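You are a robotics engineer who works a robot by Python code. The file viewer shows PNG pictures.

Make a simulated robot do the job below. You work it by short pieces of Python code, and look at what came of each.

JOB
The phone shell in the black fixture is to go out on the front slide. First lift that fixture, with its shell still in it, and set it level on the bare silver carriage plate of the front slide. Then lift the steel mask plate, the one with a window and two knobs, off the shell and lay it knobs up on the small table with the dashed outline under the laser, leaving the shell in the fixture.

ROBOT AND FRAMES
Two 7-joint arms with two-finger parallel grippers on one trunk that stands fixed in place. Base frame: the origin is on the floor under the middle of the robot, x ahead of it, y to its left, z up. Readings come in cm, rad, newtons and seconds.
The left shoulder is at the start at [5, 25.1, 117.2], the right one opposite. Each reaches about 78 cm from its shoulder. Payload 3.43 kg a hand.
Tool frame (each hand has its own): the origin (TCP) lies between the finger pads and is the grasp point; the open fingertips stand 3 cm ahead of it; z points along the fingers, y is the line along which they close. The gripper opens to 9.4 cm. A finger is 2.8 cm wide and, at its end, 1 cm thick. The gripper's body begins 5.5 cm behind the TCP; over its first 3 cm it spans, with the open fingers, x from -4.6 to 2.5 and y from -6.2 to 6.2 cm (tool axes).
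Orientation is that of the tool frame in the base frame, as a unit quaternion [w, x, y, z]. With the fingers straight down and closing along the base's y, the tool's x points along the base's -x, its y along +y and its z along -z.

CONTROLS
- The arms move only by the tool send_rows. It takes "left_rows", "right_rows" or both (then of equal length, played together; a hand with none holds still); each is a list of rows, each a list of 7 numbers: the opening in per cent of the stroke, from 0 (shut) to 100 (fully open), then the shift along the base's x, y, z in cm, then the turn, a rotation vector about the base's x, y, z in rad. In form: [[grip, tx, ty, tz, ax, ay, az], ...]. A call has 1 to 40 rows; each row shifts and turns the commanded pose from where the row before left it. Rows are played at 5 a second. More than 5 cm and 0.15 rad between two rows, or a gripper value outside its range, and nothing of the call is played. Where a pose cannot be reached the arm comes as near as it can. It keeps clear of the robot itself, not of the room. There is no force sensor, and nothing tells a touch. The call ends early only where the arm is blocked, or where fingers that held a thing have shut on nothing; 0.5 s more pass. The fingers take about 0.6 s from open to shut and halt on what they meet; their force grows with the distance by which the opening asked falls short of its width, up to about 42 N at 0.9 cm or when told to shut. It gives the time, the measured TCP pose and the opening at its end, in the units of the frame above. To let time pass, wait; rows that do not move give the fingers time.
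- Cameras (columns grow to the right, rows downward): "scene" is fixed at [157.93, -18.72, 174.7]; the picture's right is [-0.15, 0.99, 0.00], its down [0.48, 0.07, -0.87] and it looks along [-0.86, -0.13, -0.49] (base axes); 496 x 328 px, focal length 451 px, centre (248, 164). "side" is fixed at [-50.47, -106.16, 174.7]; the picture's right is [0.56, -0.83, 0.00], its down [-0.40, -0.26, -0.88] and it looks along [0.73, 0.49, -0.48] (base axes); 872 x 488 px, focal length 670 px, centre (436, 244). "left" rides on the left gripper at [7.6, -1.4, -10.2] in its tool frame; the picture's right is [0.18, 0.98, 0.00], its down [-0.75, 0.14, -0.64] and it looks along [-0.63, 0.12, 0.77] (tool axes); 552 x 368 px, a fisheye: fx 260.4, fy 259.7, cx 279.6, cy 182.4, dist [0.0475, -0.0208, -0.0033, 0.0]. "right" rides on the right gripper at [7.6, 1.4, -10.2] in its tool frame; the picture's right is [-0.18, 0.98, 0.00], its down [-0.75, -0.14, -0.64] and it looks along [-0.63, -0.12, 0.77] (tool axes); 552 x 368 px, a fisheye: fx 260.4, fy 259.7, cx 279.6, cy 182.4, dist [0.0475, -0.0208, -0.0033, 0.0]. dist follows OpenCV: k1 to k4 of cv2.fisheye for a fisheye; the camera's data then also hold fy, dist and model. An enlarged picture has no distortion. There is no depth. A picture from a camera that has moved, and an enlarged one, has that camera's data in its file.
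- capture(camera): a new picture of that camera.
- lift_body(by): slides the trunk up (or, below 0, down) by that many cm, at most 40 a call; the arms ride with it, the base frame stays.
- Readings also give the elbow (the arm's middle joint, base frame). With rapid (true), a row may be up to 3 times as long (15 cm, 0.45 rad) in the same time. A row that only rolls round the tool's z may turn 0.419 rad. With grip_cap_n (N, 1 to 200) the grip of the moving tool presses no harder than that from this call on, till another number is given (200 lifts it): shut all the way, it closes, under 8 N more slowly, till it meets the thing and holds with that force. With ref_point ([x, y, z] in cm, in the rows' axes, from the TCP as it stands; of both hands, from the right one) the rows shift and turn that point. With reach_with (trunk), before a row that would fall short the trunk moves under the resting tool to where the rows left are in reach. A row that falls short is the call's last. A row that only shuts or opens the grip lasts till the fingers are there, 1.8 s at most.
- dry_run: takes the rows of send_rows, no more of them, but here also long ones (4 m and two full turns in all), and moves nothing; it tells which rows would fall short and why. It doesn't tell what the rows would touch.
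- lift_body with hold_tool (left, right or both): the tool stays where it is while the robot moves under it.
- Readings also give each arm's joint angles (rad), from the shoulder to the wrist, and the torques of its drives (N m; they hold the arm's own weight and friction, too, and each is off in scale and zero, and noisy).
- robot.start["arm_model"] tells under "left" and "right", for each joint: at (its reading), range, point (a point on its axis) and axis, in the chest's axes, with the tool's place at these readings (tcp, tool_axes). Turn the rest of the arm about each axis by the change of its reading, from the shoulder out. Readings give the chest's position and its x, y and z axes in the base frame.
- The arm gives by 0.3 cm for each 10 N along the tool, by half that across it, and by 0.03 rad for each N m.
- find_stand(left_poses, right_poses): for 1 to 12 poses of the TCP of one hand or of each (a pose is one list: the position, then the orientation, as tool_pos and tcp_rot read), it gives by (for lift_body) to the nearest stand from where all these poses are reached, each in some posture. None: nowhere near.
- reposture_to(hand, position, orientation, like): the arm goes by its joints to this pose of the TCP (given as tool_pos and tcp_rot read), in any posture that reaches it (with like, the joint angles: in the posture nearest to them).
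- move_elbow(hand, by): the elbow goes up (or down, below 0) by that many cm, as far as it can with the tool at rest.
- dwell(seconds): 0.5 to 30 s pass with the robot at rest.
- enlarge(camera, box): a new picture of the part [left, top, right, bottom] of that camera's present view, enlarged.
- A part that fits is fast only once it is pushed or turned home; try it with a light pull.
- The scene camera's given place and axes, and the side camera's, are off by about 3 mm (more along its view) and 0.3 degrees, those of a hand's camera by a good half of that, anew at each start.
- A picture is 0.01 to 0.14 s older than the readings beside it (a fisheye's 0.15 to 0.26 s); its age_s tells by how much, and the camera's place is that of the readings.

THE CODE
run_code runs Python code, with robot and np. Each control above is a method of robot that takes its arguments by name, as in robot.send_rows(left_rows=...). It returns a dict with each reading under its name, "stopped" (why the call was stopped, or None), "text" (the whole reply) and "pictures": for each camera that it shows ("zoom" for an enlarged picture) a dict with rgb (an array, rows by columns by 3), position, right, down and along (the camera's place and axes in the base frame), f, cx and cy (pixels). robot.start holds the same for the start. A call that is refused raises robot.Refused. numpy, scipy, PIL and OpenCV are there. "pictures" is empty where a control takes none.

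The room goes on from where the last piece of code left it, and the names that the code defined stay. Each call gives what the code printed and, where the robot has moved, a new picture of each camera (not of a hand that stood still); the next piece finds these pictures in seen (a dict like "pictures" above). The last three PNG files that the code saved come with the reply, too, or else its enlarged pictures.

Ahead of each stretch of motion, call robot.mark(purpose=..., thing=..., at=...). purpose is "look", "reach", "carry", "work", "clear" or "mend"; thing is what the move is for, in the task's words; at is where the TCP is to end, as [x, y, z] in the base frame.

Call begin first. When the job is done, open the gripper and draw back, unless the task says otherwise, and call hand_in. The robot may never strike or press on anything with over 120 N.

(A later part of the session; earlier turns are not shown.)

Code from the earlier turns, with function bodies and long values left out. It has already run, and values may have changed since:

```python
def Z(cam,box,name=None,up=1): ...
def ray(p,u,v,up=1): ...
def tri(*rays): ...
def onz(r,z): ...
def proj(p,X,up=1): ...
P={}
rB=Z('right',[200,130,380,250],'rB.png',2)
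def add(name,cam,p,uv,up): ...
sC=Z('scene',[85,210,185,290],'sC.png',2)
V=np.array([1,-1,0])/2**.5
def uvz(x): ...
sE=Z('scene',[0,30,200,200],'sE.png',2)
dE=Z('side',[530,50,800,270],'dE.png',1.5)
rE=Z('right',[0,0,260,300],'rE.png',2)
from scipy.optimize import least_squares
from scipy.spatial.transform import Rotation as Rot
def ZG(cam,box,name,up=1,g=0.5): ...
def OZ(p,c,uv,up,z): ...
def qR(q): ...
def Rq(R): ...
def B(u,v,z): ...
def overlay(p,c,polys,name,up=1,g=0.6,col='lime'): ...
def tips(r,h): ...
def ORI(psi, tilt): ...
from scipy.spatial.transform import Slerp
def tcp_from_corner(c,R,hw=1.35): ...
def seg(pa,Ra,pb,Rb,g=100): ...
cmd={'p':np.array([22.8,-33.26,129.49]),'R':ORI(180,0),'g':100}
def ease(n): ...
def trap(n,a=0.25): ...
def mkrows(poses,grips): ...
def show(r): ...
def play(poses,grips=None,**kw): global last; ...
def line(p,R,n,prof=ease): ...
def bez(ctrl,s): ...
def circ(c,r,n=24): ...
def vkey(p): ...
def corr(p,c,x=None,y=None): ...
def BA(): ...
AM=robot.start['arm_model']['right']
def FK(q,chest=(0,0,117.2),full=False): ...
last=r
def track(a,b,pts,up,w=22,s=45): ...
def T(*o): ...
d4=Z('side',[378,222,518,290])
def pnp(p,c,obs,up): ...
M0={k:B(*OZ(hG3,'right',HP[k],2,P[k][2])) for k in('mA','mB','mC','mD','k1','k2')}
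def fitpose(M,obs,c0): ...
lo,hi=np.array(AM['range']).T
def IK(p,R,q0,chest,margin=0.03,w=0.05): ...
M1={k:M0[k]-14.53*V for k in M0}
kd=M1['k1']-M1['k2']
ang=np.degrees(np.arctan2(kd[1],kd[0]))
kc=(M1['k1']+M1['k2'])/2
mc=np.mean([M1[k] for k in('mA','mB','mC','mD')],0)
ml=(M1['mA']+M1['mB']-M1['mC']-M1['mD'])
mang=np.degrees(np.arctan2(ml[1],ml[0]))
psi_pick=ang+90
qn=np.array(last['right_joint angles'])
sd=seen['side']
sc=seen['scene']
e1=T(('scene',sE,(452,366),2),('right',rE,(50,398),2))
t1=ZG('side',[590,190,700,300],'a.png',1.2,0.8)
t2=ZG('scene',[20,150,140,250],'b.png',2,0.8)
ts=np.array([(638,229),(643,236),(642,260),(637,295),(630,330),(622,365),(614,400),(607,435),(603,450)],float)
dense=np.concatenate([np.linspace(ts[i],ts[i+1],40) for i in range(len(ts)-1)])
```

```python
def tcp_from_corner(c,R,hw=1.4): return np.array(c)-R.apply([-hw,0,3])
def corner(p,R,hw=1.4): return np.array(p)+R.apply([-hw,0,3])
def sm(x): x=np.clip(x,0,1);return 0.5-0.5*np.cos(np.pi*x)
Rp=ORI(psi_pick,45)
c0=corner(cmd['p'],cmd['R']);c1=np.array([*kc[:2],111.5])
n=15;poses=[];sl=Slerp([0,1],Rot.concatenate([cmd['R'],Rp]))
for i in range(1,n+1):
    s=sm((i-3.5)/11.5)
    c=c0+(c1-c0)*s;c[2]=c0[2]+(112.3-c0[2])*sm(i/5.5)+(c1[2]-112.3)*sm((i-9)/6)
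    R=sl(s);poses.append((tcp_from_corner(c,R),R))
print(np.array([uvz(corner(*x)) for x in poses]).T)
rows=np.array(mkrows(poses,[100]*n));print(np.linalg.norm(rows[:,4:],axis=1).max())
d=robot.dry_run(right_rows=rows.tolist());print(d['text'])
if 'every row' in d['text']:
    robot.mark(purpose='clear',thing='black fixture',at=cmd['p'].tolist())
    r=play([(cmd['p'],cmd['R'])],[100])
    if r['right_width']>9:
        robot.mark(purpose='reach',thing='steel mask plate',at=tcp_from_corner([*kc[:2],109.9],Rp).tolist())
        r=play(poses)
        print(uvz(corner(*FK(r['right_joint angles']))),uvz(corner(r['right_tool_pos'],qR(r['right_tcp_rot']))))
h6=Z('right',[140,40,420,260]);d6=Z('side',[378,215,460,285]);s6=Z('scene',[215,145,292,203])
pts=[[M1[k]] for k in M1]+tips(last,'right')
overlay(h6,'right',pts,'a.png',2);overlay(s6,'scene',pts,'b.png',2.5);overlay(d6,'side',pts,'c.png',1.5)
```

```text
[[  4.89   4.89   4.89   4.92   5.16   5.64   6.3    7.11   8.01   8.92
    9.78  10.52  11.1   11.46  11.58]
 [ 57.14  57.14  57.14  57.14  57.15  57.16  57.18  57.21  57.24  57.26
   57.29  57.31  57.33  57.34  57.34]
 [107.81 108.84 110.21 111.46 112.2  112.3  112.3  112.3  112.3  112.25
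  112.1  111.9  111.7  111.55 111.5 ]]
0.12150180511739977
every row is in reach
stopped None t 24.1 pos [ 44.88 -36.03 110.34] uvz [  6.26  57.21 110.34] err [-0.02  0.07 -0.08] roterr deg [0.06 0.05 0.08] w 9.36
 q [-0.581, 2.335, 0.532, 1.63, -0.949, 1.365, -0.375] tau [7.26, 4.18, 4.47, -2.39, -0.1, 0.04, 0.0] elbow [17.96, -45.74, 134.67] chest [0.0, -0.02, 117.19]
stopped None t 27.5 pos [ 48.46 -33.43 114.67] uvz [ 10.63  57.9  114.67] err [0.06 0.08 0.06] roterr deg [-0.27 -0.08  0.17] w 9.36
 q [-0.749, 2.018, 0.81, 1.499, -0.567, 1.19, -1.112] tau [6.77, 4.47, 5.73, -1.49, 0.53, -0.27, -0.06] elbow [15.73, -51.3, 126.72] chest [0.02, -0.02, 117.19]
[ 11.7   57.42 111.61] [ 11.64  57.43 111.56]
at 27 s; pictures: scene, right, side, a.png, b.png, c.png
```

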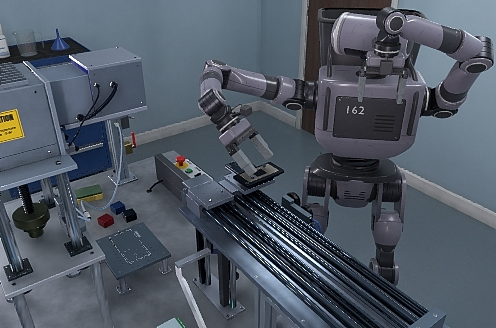

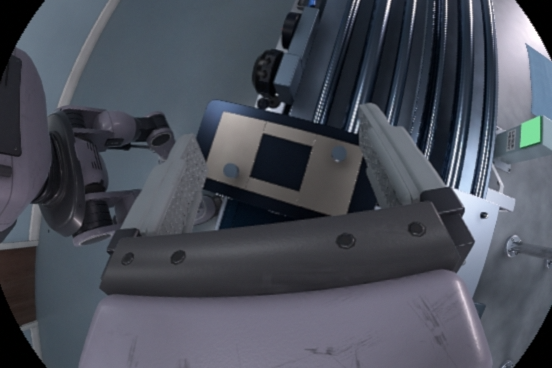

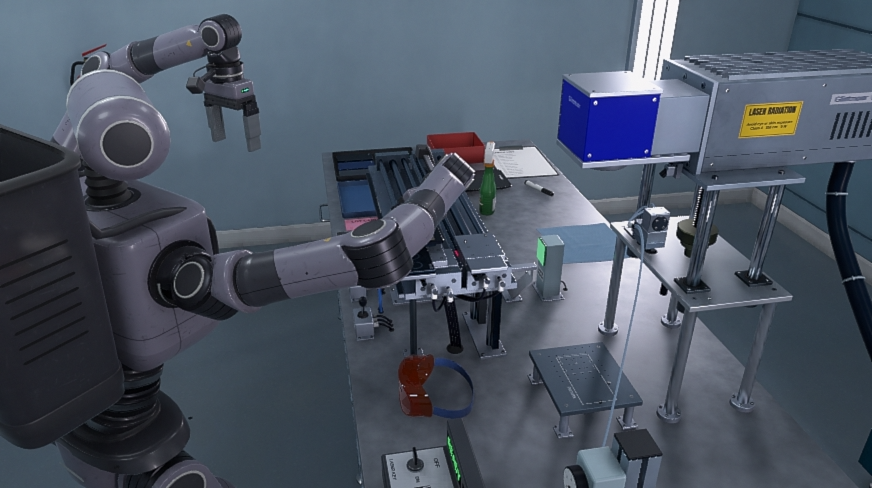

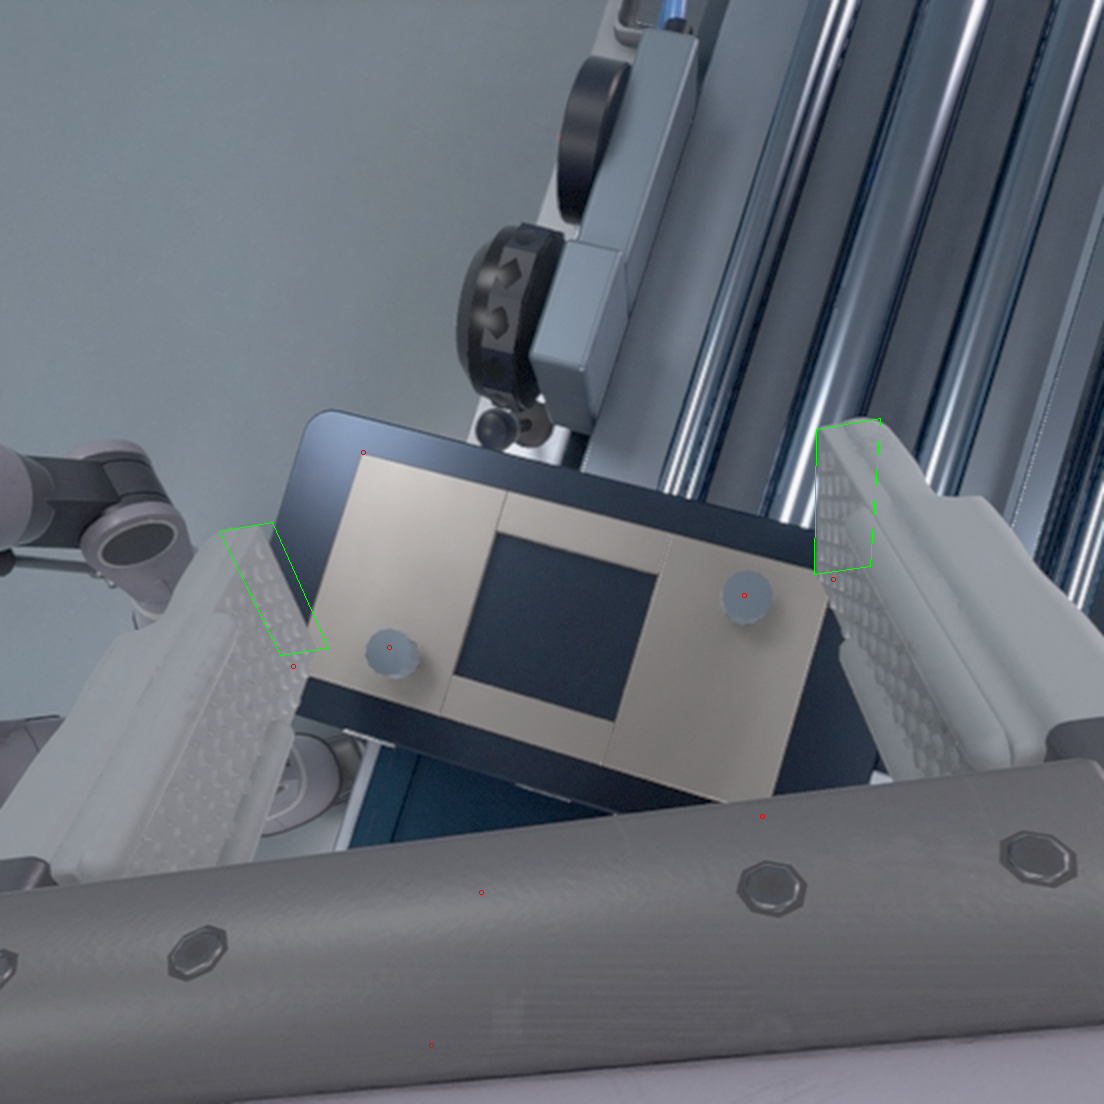

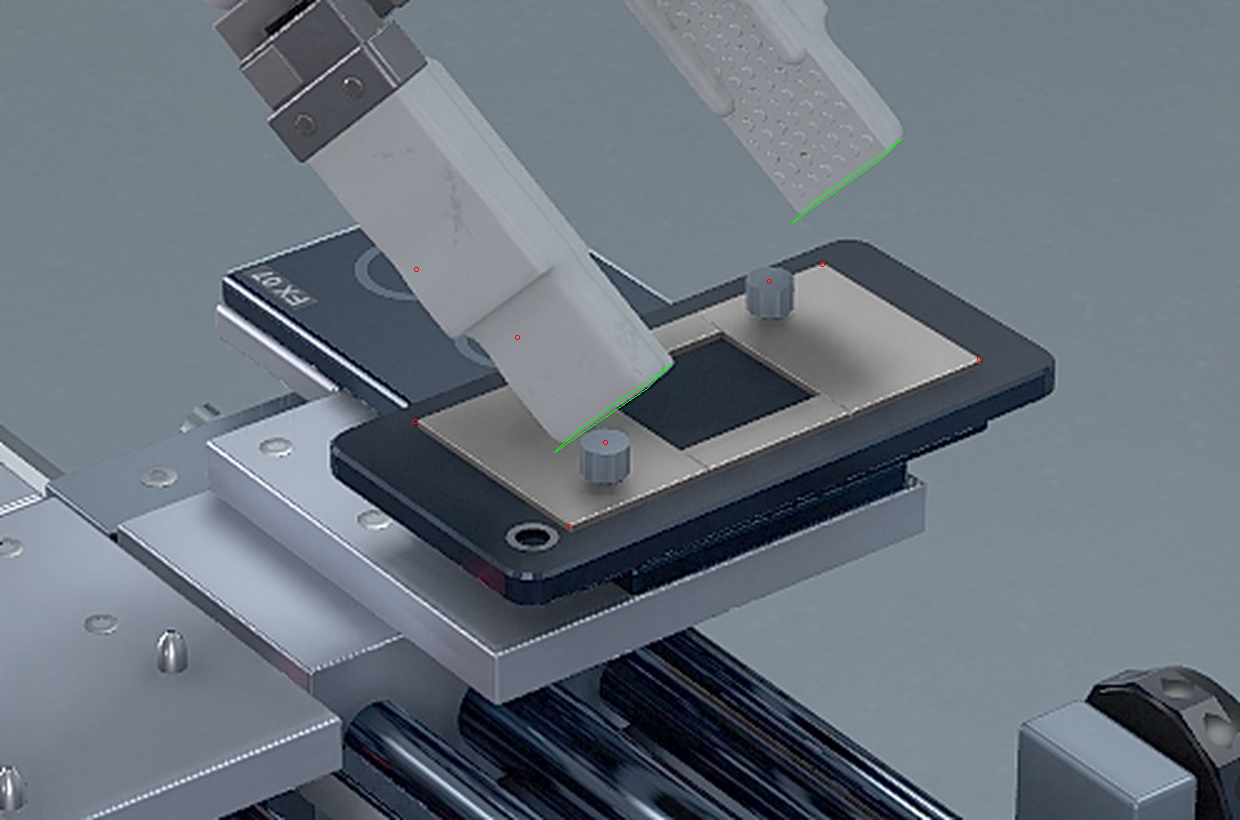

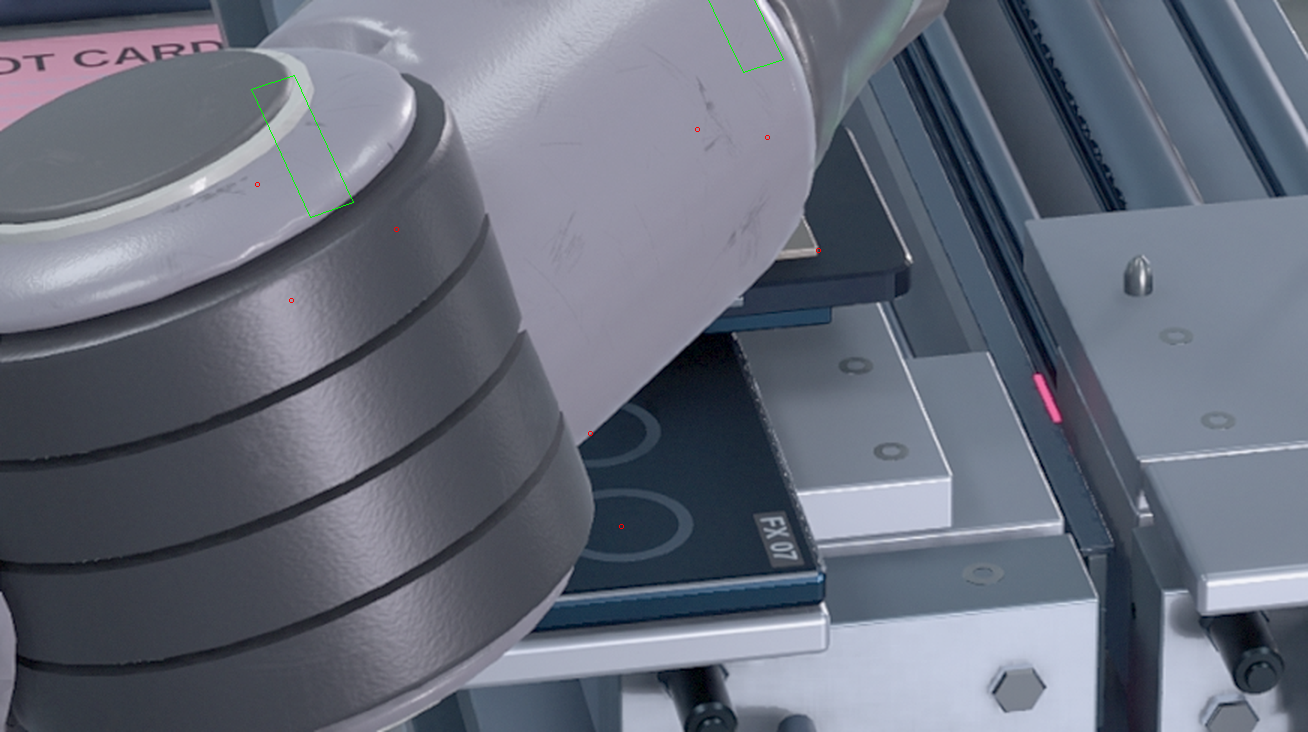

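```python
cg=np.array([*kc[:2],109.85])+B(-0.07,-0.04,0)
r=play(line(tcp_from_corner(cg,Rp),Rp,5))
print(uvz(corner(*FK(r['right_joint angles']))),uvz(corner(r['right_tool_pos'],qR(r['right_tcp_rot']))))
h7=Z('right',[170,80,400,230]);s7=Z('scene',[228,152,285,192])
pts=[[M1[k]] for k in M1]
overlay(h7,'right',pts,'a.png',2);overlay(s7,'scene',pts,'b.png',2.5)
```

```text
stopped None t 28.6 pos [ 48.21 -33.52 112.94] uvz [ 10.39  57.79 112.94] err [-0.11  0.   -0.02] roterr deg [-0.12 -0.05  0.12] w 9.36
 q [-0.768, 1.998, 0.792, 1.527, -0.576, 1.155, -1.127] tau [7.14, 4.58, 5.98, -1.46, 0.49, -0.22, -0.02] elbow [15.61, -51.53, 125.78] chest [0.01, -0.02, 117.19]
[ 11.49  57.33 109.79] [ 11.4   57.31 109.83]
at 29 s; pictures: scene, right, side, a.png, b.png
```

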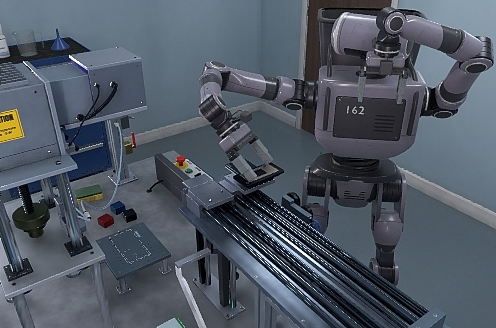

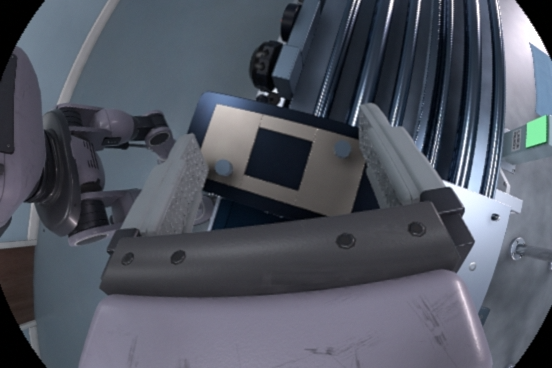

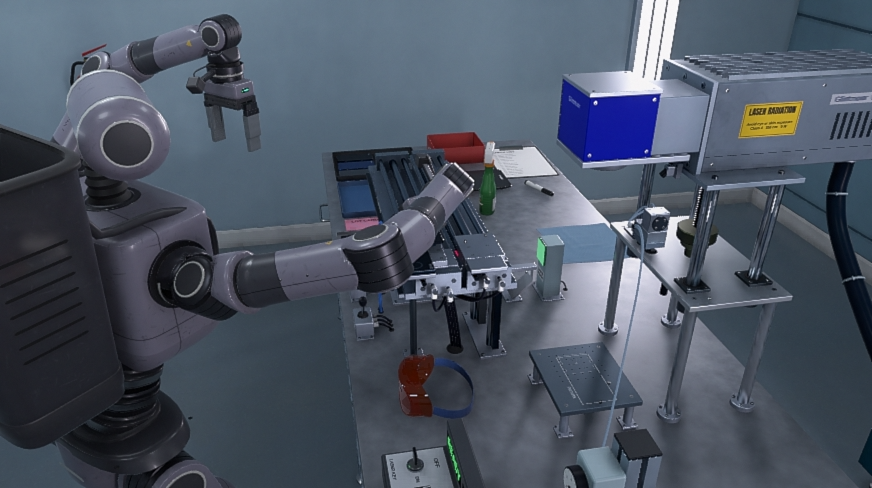

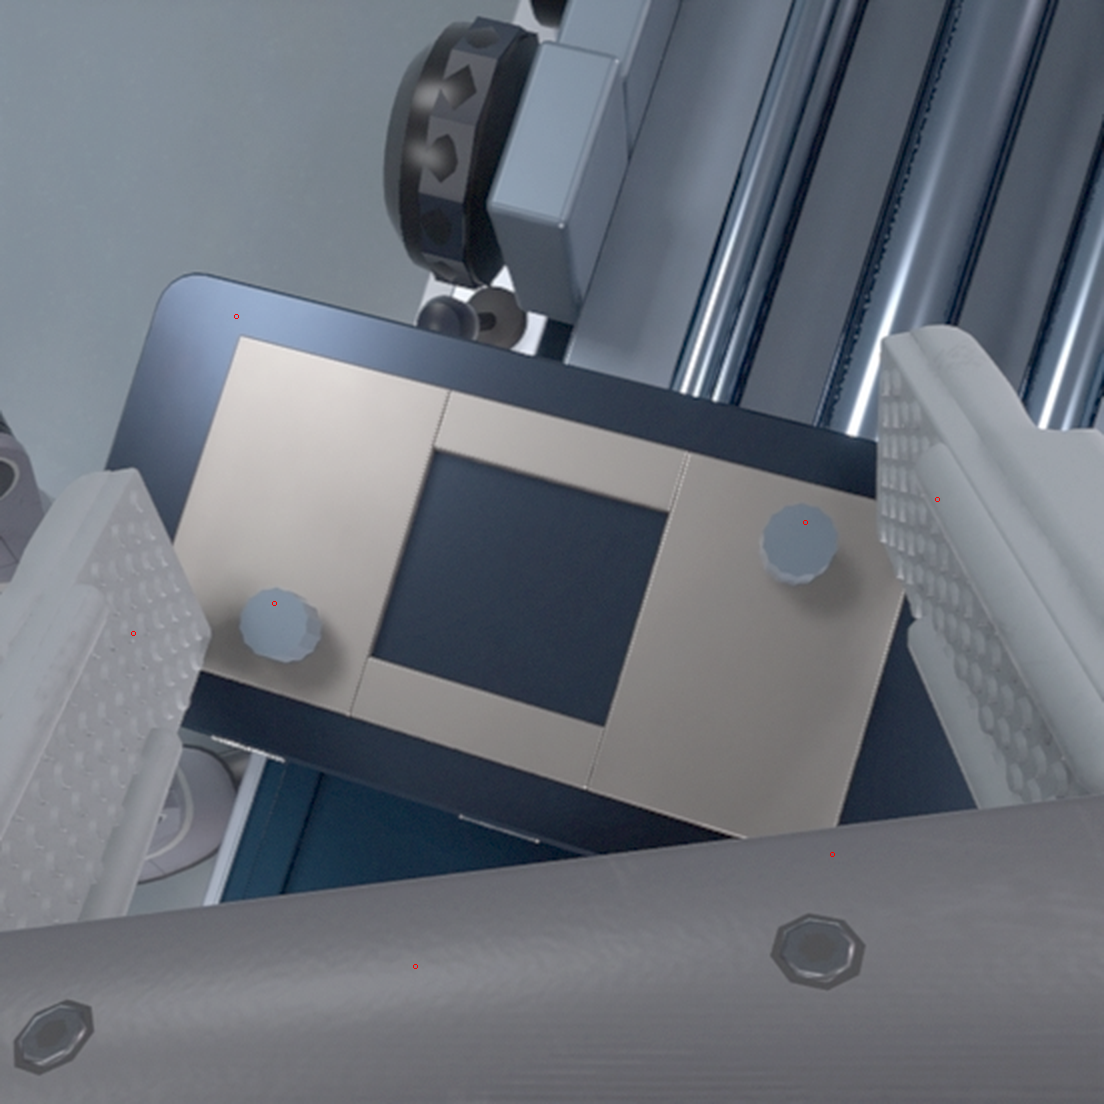

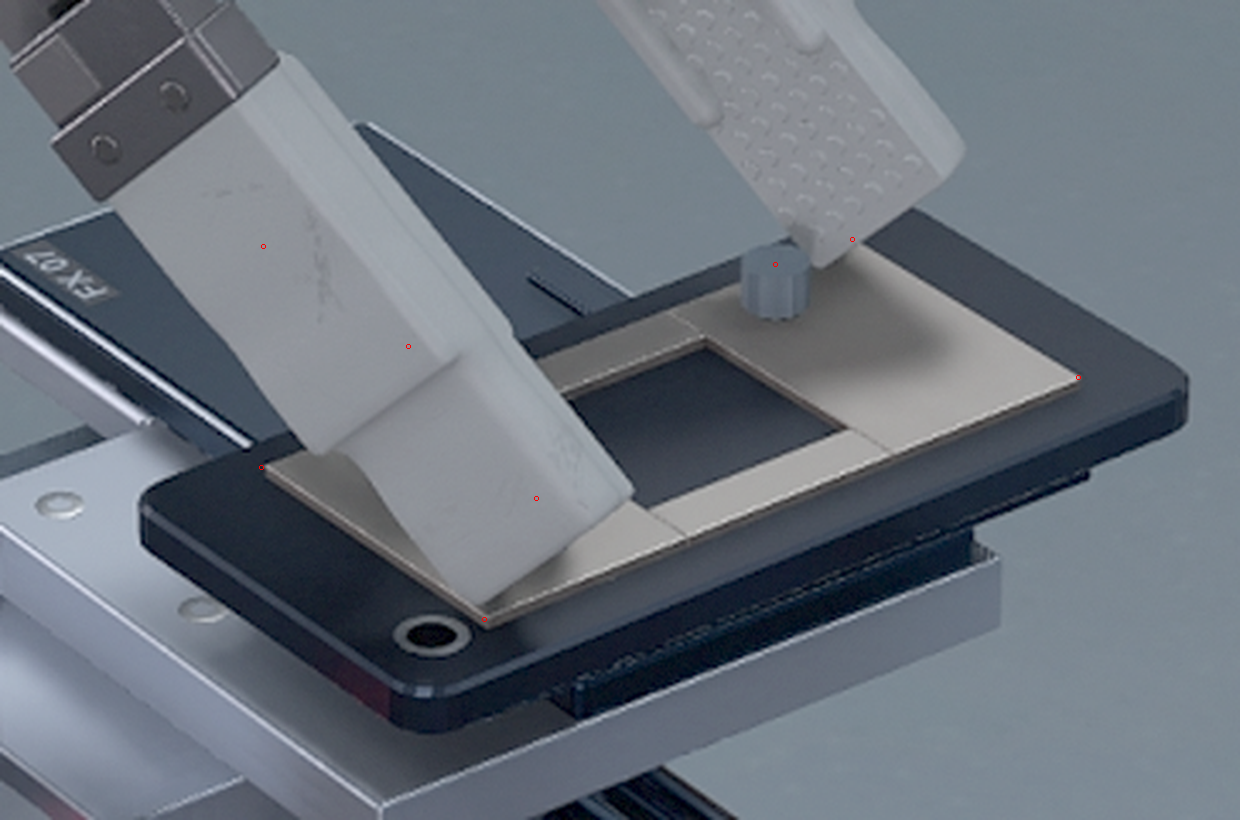

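```python
pnp(h7,'right',[(M1[k],uv) for k,uv in {'k1':(800,540),'k2':(277,625),'mC':(240,336)}.items()]+[(B(19.2,53.29,104.81),(489,203)),(B(19.09,54.83,104.86),(563,226))],2)
cc=corr(h7,'right');print(uvz(cc['position']),uvz(h7['position']))
print(T(('scene',s7,(820,269),2.5),('right',h7,(209,636),2)))
Rr=qR(last['right_tcp_rot']);print('model corner',uvz(np.array(last['right_tool_pos'])+Rr.apply([-1.4,-4.75,3])))
print('corner from cam',uvz(cc['position']+Rr.apply(np.array([-1.4,0,3])-[7.5,1.48,-10.2])))
for z in (109.85,109.95,110.05): print(OZ(s7,'scene',(820,269),2.5,z),OZ(h7,'right',(209,636),2,z))
```

```text
pnp [ 0.   -0.25 -0.19] [-0.06  0.01  0.27] 2.725261469948805
[  9.66  59.87 125.57] [  9.51  59.81 125.48]
(array([  9.56,  52.88, 109.95]), [0.01, 0.01])
model corner [  9.35  53.03 109.82]
corner from cam [ 11.75  57.25 109.93]
[  9.42  52.76 109.85] [  9.56  52.84 109.85]
[  9.56  52.87 109.95] [  9.56  52.89 109.95]
[  9.69  52.98 110.05] [  9.56  52.93 110.05]
at 29 s; pictures: none, as the robot has not moved
```

```python
r=play([(cmd['p'],cmd['R'])]*3,[0,0,0],grip_cap_n=25)
h8=Z('right',[170,80,400,230]);s8=Z('scene',[228,152,285,192])
MP={'k1':(800,543),'k2':(279,625),'mC':(240,336),'w1':(434,448),'w2':(669,512),'w3':(605,725),'w4':(370,657),'shell':(190,275)}
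print(track(h7,h8,MP,2))
overlay(h8,'right',[],'a.png',2);overlay(s8,'scene',pts,'b.png',2.5)
```

```text
stopped None t 30.0 pos [ 48.21 -33.52 112.96] uvz [ 10.39  57.79 112.96] err [-0.11  0.   -0.  ] roterr deg [ 0.01 -0.18  0.12] w 8.16
 q [-0.766, 1.998, 0.792, 1.527, -0.576, 1.155, -1.127] tau [6.86, 5.02, 6.0, -1.59, 0.54, -0.26, -0.07] elbow [15.61, -51.53, 125.78] chest [0.01, -0.02, 117.19]
{'k1': (-4.7, -3.7, 0.87), 'k2': (-30.0, -90.0, 0.89), 'mC': (-5.0, -8.3, 0.99), 'w1': (-3.8, -6.6, 1.0), 'w2': (-1.4, -5.9, 1.0), 'w3': (-2.2, -3.7, 1.0), 'w4': (-4.2, -4.4, 1.0), 'shell': (0.6, -9.0, 0.99)}
at 30 s; pictures: scene, right, side, a.png, b.png
```

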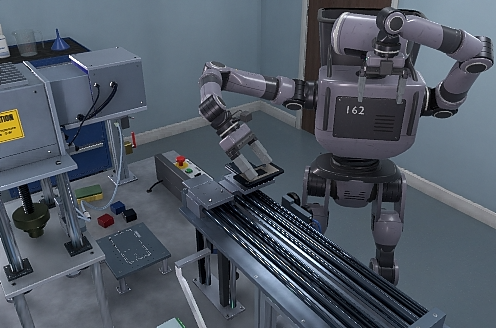

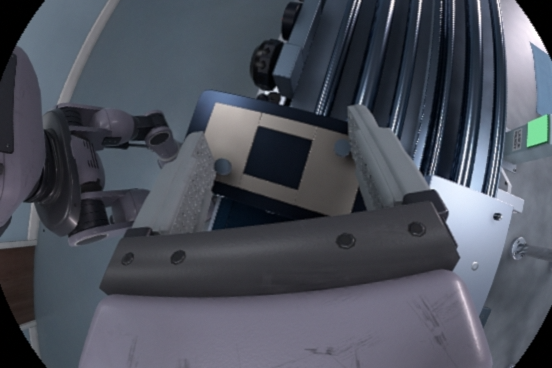

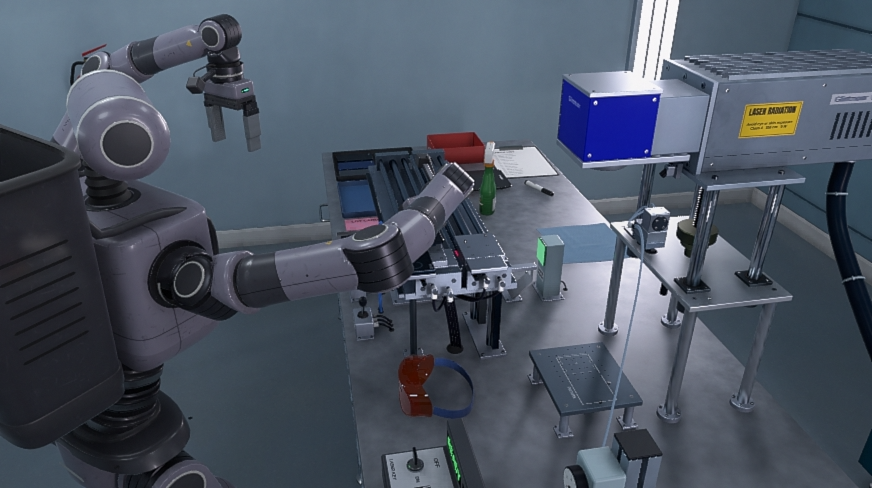

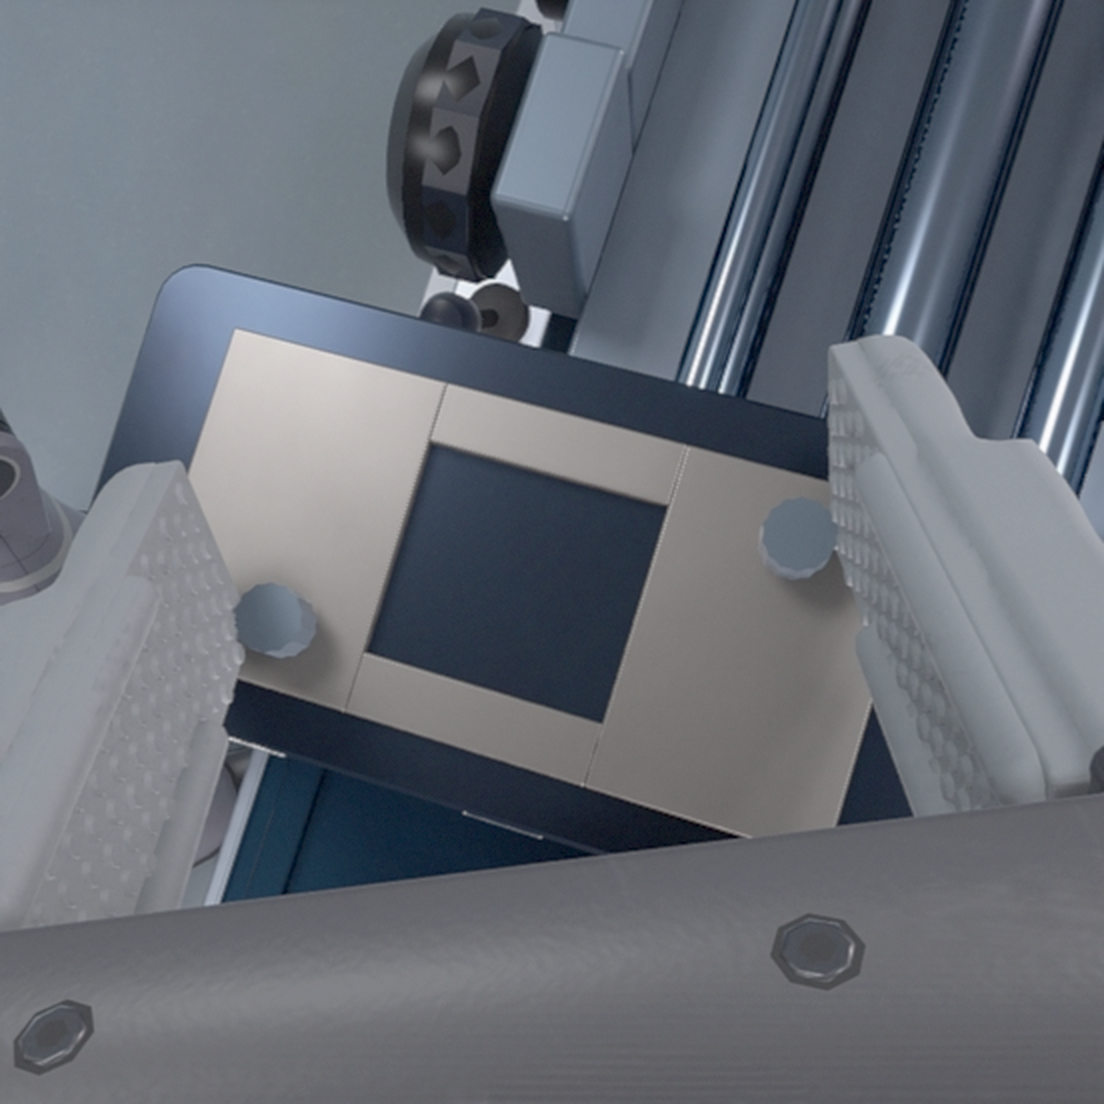

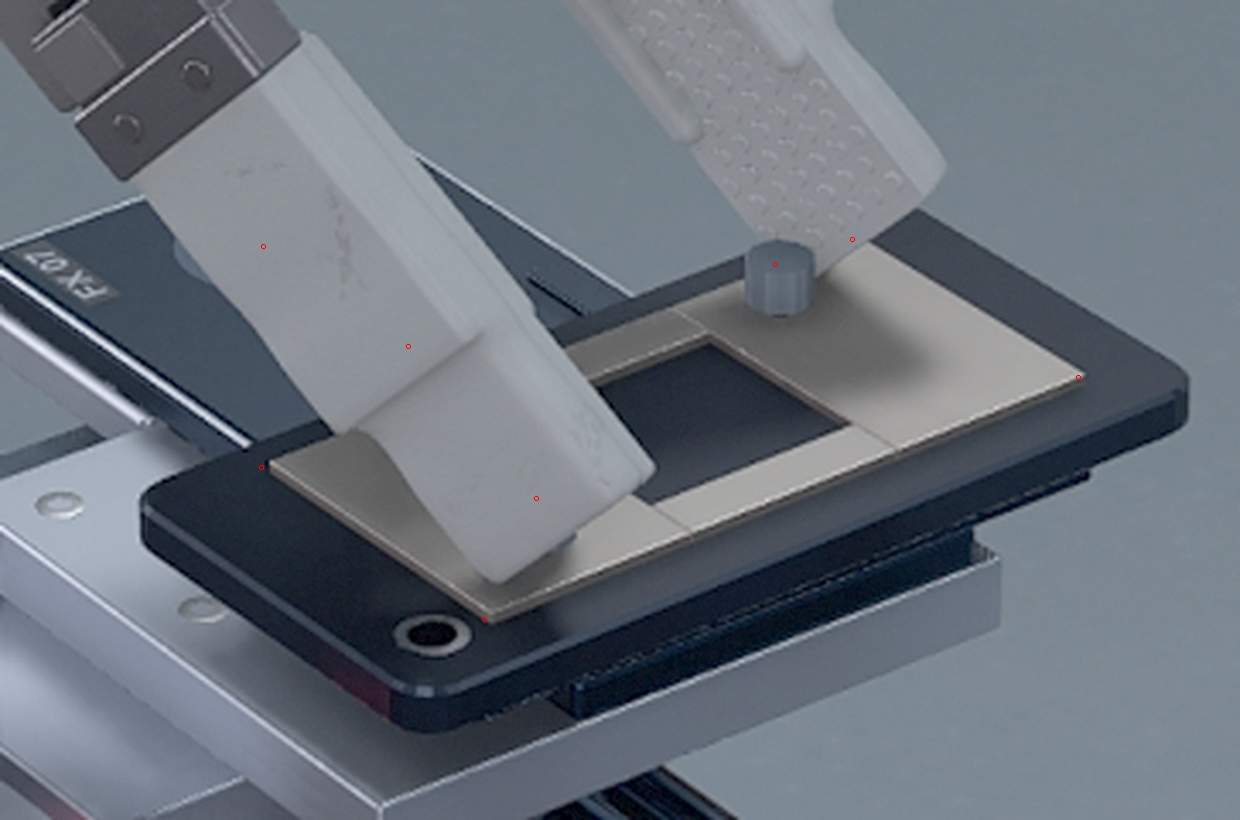

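```python
rM=last;cmdM=dict(cmd)
dyaw=-135-mang
Rl=ORI(psi_pick+dyaw,45)
mc_t=B(-9.4,89.9,0)
kc_t=mc_t+Rot.from_euler('z',dyaw,degrees=True).apply((kc-mc)*[1,1,0])
pl=tcp_from_corner([*kc_t[:2],85.2],Rl);print(dyaw,uvz(kc_t),pl)
robot.mark(purpose='carry',thing='steel mask plate',at=pl.tolist())
r=play(line(cmd['p']+[0,0,1.5],cmd['R'],5))
h9=Z('right',[170,80,400,230]);s9=Z('scene',[228,152,285,192])
MP={'k1':(796,539),'mC':(235,328),'w1':(430,442),'w2':(667,506),'w3':(603,721),'w4':(366,653)}
print(track(h8,h9,MP,2,s=20))
overlay(h9,'right',[],'a.png',2);overlay(s9,'scene',pts,'b.png',2.5)
```

```text
-90.76366589068101 [-9.7  89.92  0.  ] [ 55.66 -70.05  88.31]
stopped None t 31.3 pos [ 48.3  -33.37 114.35] uvz [ 10.56  57.75 114.35] err [ 0.06 -0.04 -0.11] roterr deg [-0.12 -0.05  0.12] w 8.16
 q [-0.745, 2.012, 0.799, 1.506, -0.567, 1.183, -1.114] tau [7.31, 5.25, 6.35, -1.84, 0.68, -0.24, 0.02] elbow [15.62, -51.36, 126.6] chest [0.02, -0.02, 117.19]
{'k1': (-0.1, -0.2, 1.0), 'mC': (-2.2, 0.1, 0.85), 'w1': (1.4, 3.4, 0.99), 'w2': (-0.8, 1.2, 0.99), 'w3': (-0.0, -0.1, 1.0), 'w4': (1.0, 0.1, 0.99)}
at 31 s; pictures: scene, right, side, a.png, b.png
```

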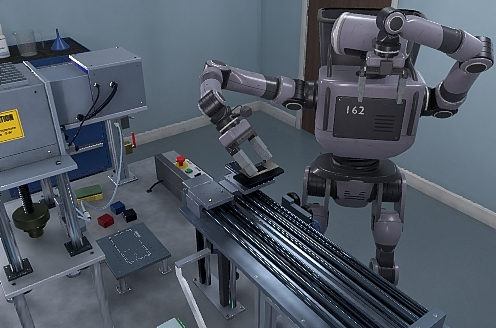

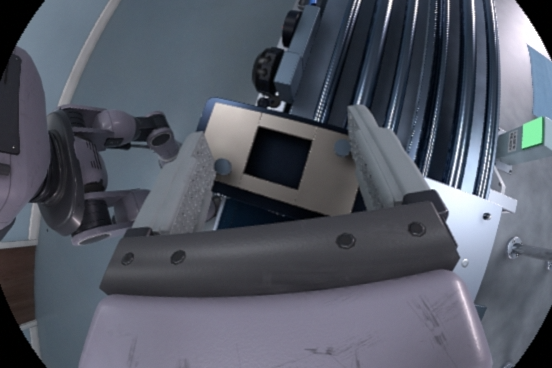

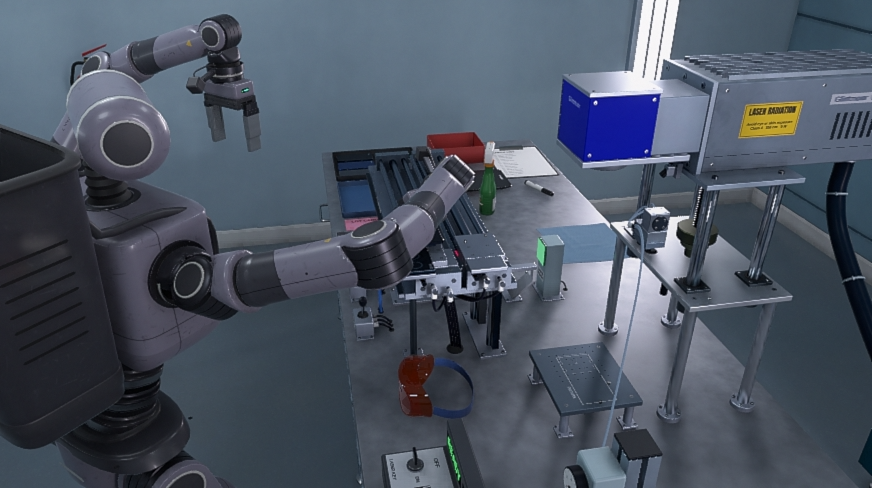

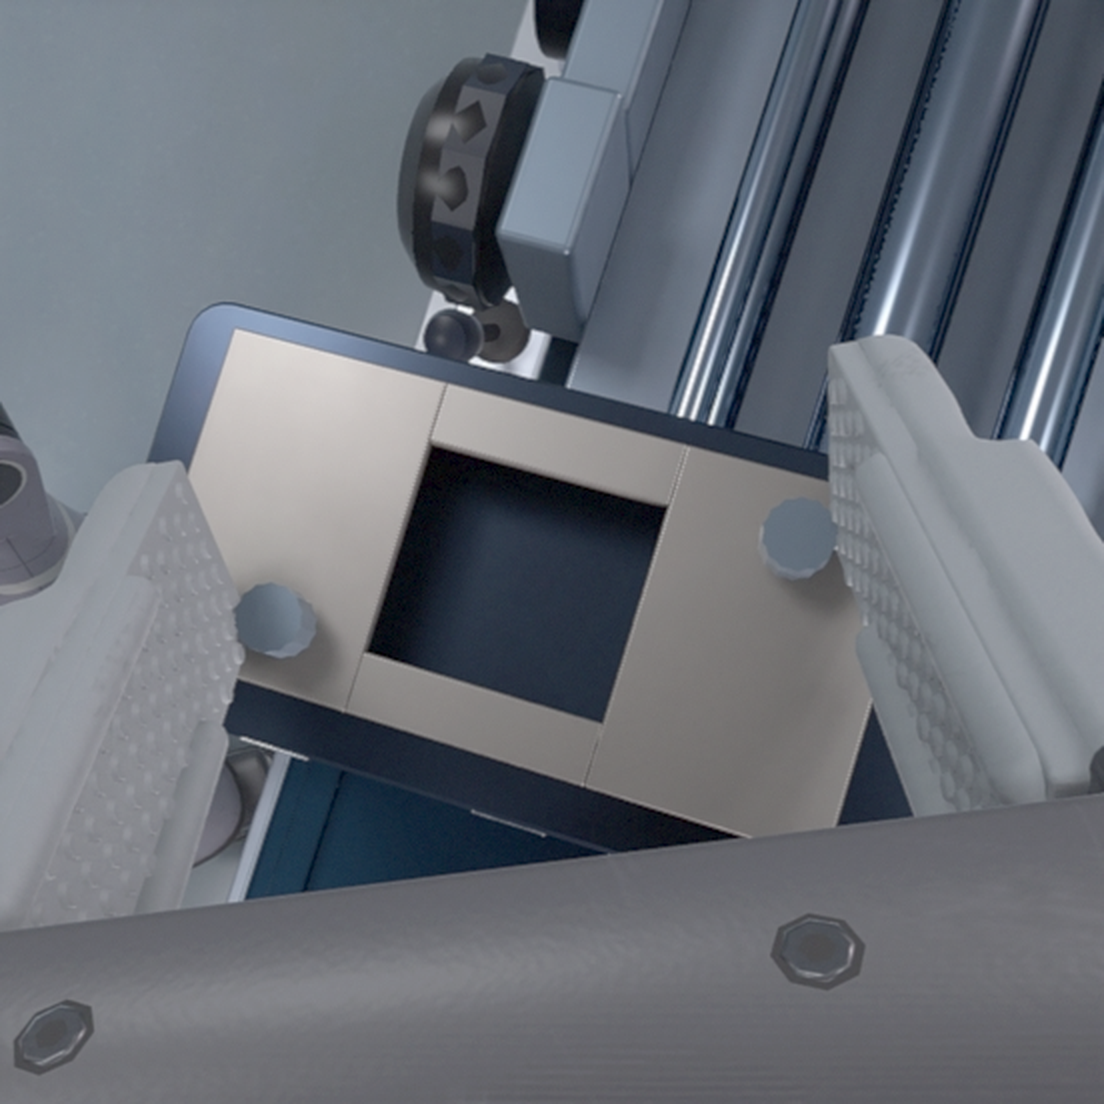

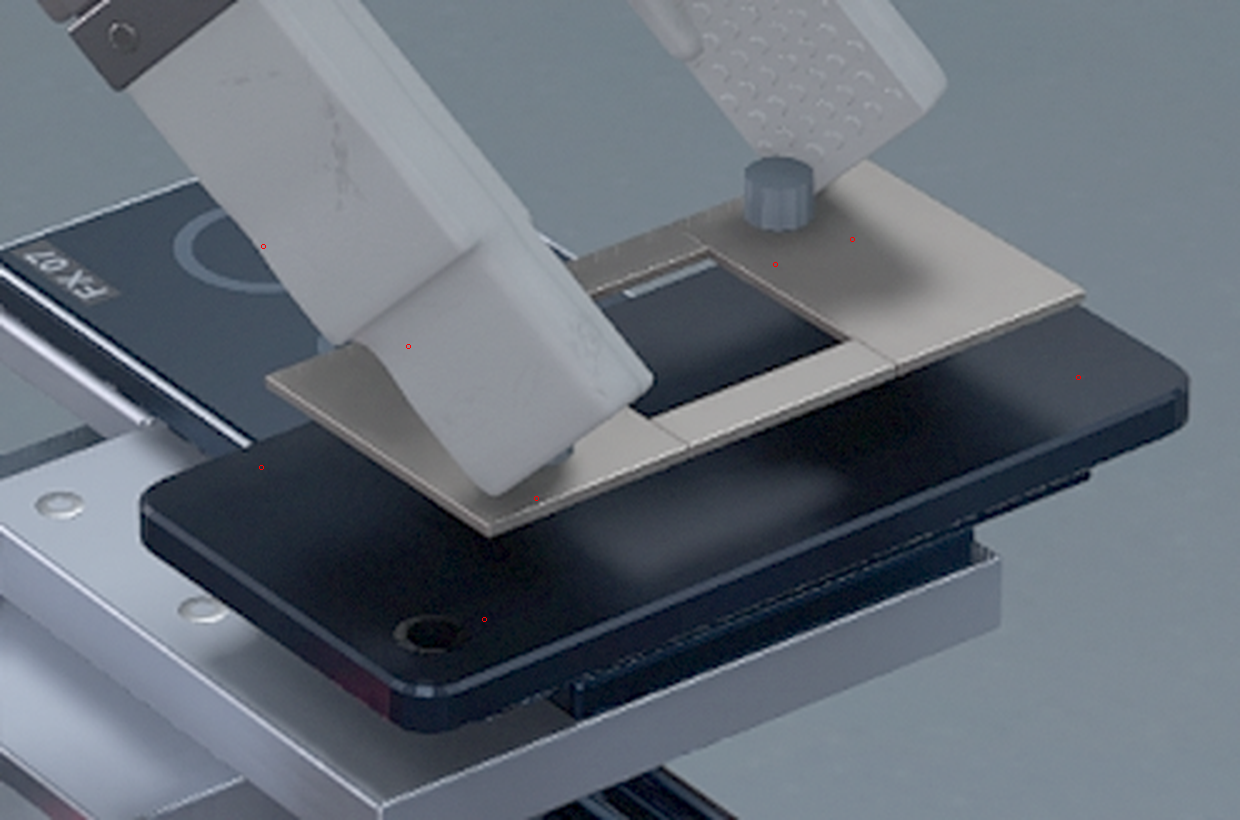

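```python
tube=np.array([[3.69,103.68,111.52],[-0.31,102.91,112.13],[-8.71,99.5,104.65],[-14.79,95.7,98.73],[-21.37,91.31,94.24],[-28.19,86.93,92.18],[-35.18,82.6,92.43],[-57.9,71.92,103.83]])
tubeD=np.concatenate([np.linspace(tube[i],tube[i+1],15) for i in range(len(tube)-1)])
boxes={'slide':([-4,50,80],[90,80,108.4]),'shell':([8,50,107],[15.1,64.2,109.7]),'laser':([-12.5,83.3,131.8],[1,130,146]),'lens':([-9.8,86,128],[-1.8,94,132]),'stand':([-30,102,80],[20,130,146]),'ctrl':([-62,44,79],[-30,64,93])}
def grid(a,b,n=4): return np.stack(np.meshgrid(*[np.linspace(x,y,n) for x,y in zip(a,b)]),-1).reshape(-1,3)
handpts=np.concatenate([grid([-1.4,4,-5.5],[1.4,6,3]),grid([-1.4,-6,-5.5],[1.4,-4,3]),grid([-4.6,-6.2,-12.5],[2.8,6.2,-5.5],5),grid([5.5,-1,-14.5],[11,3.8,-9])])
maskT=cmdM['R'].inv().apply(np.array([M1[k]-[0,0,0.17] for k in('mA','mB','mC','mD')])-cmdM['p'])
def clear(p,R,q,chest,mask=True):
    X=p+R.apply(np.concatenate([handpts,maskT]) if mask else handpts);rad=np.zeros(len(X))
    f=FK(q,chest,True)[2];A=np.concatenate([np.linspace(f[1],f[3],8),np.linspace(f[3],f[5],8),[f[6]]])
    X=np.concatenate([X,A]);rad=np.concatenate([rad,np.full(len(A),5.8)])
    X=np.array([uvz(x) for x in X]);o={}
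    for k,(a,b) in boxes.items(): o[k]=round(float((np.linalg.norm(np.maximum(0,np.maximum(a-X,X-b)),axis=1)-rad).min()),1)
    o['tube']=round(float((np.linalg.norm(X[:,None]-tubeD,axis=2).min(1)-rad).min()),1);return o
c0=corner(cmd['p'],cmd['R']);c1=B(-10.5,86,106.5)
ctrl=[c0,c0+B(-5,3,4),B(-10,73,114),c1]
n=22
poses=[]
for s in trap(n,0.2):
    R=ORI(psi_pick+dyaw*s,45);poses.append((tcp_from_corner(bez(ctrl,s),R),R))
q=np.array(last['right_joint angles'])
for p,R in poses[1::2]:
    q,e=IK(p,R,q,(0,0,117.2));print(uvz(corner(p,R)),q,round(e,2),clear(p,R,q,(0,0,117.2)))
for dz in (-4,-8,-12,-15,-18): print(dz,clear(p+[0,0,dz],R,q,(0,0,117.2+dz)))
q,e=IK(pl,Rl,q,(0,0,99.2));print(q,e,clear(pl,Rl,q,(0,0,99.2)))
rows=np.array(mkrows(poses,[0]*n));print(np.linalg.norm(rows[:,1:4],axis=1).max(),np.linalg.norm(rows[:,4:],axis=1).max())
print(robot.dry_run(right_rows=rows.tolist()+[seg(*poses[-1],pl+[0,0,18],Rl,0)])['text'])
```

```text
[ 11.11  57.55 111.65] [-0.71  1.99  0.79  1.53 -0.59  1.17 -1.06] 0.0 {'slide': 3.0, 'shell': 1.7, 'laser': 14.5, 'lens': 16.9, 'stand': 32.9, 'ctrl': 26.0, 'tube': 35.3}
[  9.63  58.53 112.42] [-0.62  1.92  0.75  1.58 -0.68  1.14 -0.92] 0.0 {'slide': 3.8, 'shell': 2.5, 'laser': 15.1, 'lens': 17.6, 'stand': 33.6, 'ctrl': 25.5, 'tube': 35.5}
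[  6.93  60.52 113.19] [-0.51  1.82  0.72  1.63 -0.84  1.14 -0.73] 0.0 {'slide': 4.6, 'shell': 3.3, 'laser': 15.6, 'lens': 18.2, 'stand': 34.0, 'ctrl': 24.1, 'tube': 34.9}
[  3.8   63.1  113.53] [-0.42  1.72  0.72  1.64 -1.01  1.17 -0.56] 0.0 {'slide': 4.9, 'shell': 3.7, 'laser': 15.3, 'lens': 17.3, 'stand': 32.8, 'ctrl': 22.5, 'tube': 33.5}
[  0.48  66.19 113.45] [-0.37  1.64  0.73  1.63 -1.17  1.21 -0.42] 0.0 {'slide': 4.8, 'shell': 4.1, 'laser': 13.4, 'lens': 15.5, 'stand': 29.5, 'ctrl': 20.8, 'tube': 29.7}
[ -2.79  69.71 112.92] [-0.35  1.59  0.75  1.58 -1.31  1.22 -0.32] 0.0 {'slide': 4.3, 'shell': 7.0, 'laser': 10.2, 'lens': 12.7, 'stand': 26.0, 'ctrl': 19.6, 'tube': 25.8}
[ -5.76  73.57 111.94] [-0.36  1.58  0.73  1.51 -1.41  1.18 -0.23] 0.0 {'slide': 3.4, 'shell': 11.2, 'laser': 7.0, 'lens': 9.2, 'stand': 22.4, 'ctrl': 19.3, 'tube': 21.9}
[ -8.2   77.69 110.51] [-0.41  1.62  0.69  1.41 -1.47  1.08 -0.14] 0.0 {'slide': 1.9, 'shell': 15.1, 'laser': 4.6, 'lens': 5.5, 'stand': 18.7, 'ctrl': 20.2, 'tube': 17.9}
[ -9.86  82.   108.62] [-0.54  1.72  0.64  1.27 -1.46  0.92 -0.02] 0.0 {'slide': 0.8, 'shell': 19.0, 'laser': 3.9, 'lens': 3.7, 'stand': 15.0, 'ctrl': 21.9, 'tube': 14.0}
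[-10.43  85.   107.07] [-0.68  1.82  0.62  1.16 -1.42  0.8   0.07] 0.0 {'slide': 2.2, 'shell': 19.8, 'laser': 3.8, 'lens': 3.3, 'stand': 12.5, 'ctrl': 23.2, 'tube': 11.3}
[-10.5  86.  106.5] [-0.73  1.86  0.62  1.11 -1.4   0.77  0.1 ] 0.0 {'slide': 2.5, 'shell': 20.0, 'laser': 4.2, 'lens': 3.1, 'stand': 11.7, 'ctrl': 23.6, 'tube': 10.3}
-4 {'slide': 2.4, 'shell': 19.7, 'laser': 8.2, 'lens': 5.9, 'stand': 11.7, 'ctrl': 19.7, 'tube': 7.7}
-8 {'slide': 2.2, 'shell': 19.7, 'laser': 12.2, 'lens': 9.2, 'stand': 11.7, 'ctrl': 15.8, 'tube': 5.3}
-12 {'slide': 2.2, 'shell': 19.8, 'laser': 16.2, 'lens': 13.0, 'stand': 11.7, 'ctrl': 11.9, 'tube': 4.3}
-15 {'slide': 2.2, 'shell': 20.1, 'laser': 19.2, 'lens': 15.8, 'stand': 11.7, 'ctrl': 9.0, 'tube': 5.2}
-18 {'slide': 2.2, 'shell': 20.3, 'laser': 22.2, 'lens': 18.8, 'stand': 11.7, 'ctrl': 6.1, 'tube': 6.1}
[-1.1   2.    0.78  0.8  -1.09  0.68 -0.13] 0.00038853276463032523 {'slide': 3.1, 'shell': 21.0, 'laser': 25.1, 'lens': 21.7, 'stand': 7.8, 'ctrl': 7.0, 'tube': 4.2}
2.421004342423569 0.08982150990050027
every row is in reach
at 31 s; pictures: scene, side
```

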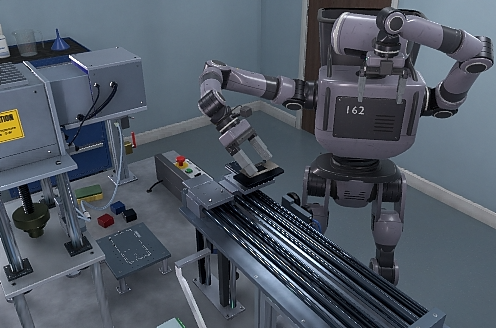

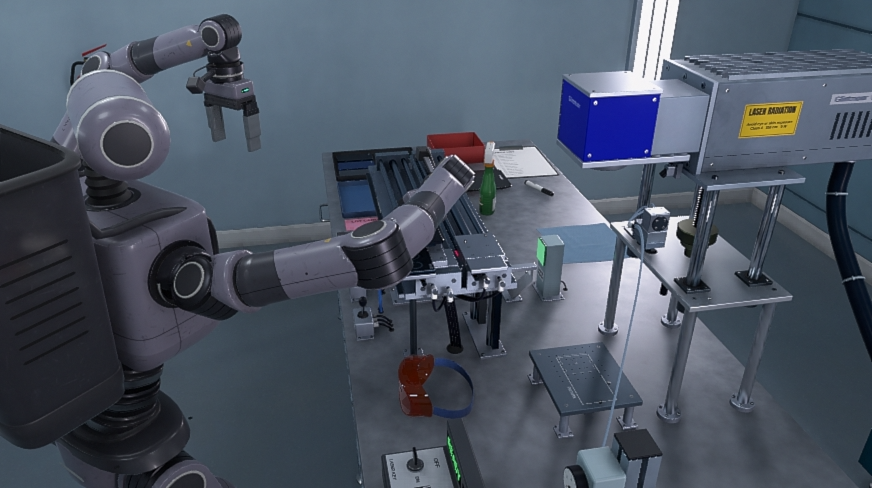

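```python
c1=B(-12,84,107)
ctrl=[c0,c0+B(-6,2,4),B(-14,70,114),c1]
n=21
poses=[]
for s in trap(n,0.2):
    R=ORI(psi_pick+dyaw*s,45);poses.append((tcp_from_corner(bez(ctrl,s),R),R))
q=np.array(last['right_joint angles']);mn={}
for p,R in poses[3:]:
    q,e=IK(p,R,q,(0,0,117.2))
    for k,v in clear(p,R,q,(0,0,117.2)).items(): mn[k]=min(mn.get(k,99),v)
print(mn)
rows=np.array(mkrows(poses,[0]*n));d=robot.dry_run(right_rows=rows.tolist()+[seg(*poses[-1],pl+[0,0,18],Rl,0)]);print(d['text'])
if min(mn.values())>2.3 and 'every row' in d['text']:
    r=play(poses)
    h9=Z('right',[170,80,400,230]);print(track(h8,h9,MP,2,s=20))
    q=np.array(r['right_joint angles'])
    for dz in (0,-4,-8,-12,-15,-18): print(dz,clear(cmd['p']+[0,0,dz],cmd['R'],q,(0,0,117.2+dz)))
    print('elbow',uvz(np.array(r['right_elbow'])),'left hand',uvz(np.array(r['left_tool_pos'])))
```

```text
{'slide': 2.0, 'shell': 2.6, 'laser': 4.6, 'lens': 4.5, 'stand': 13.7, 'ctrl': 15.8, 'tube': 12.2}
every row is in reach
at 31 s; pictures: scene, side
```

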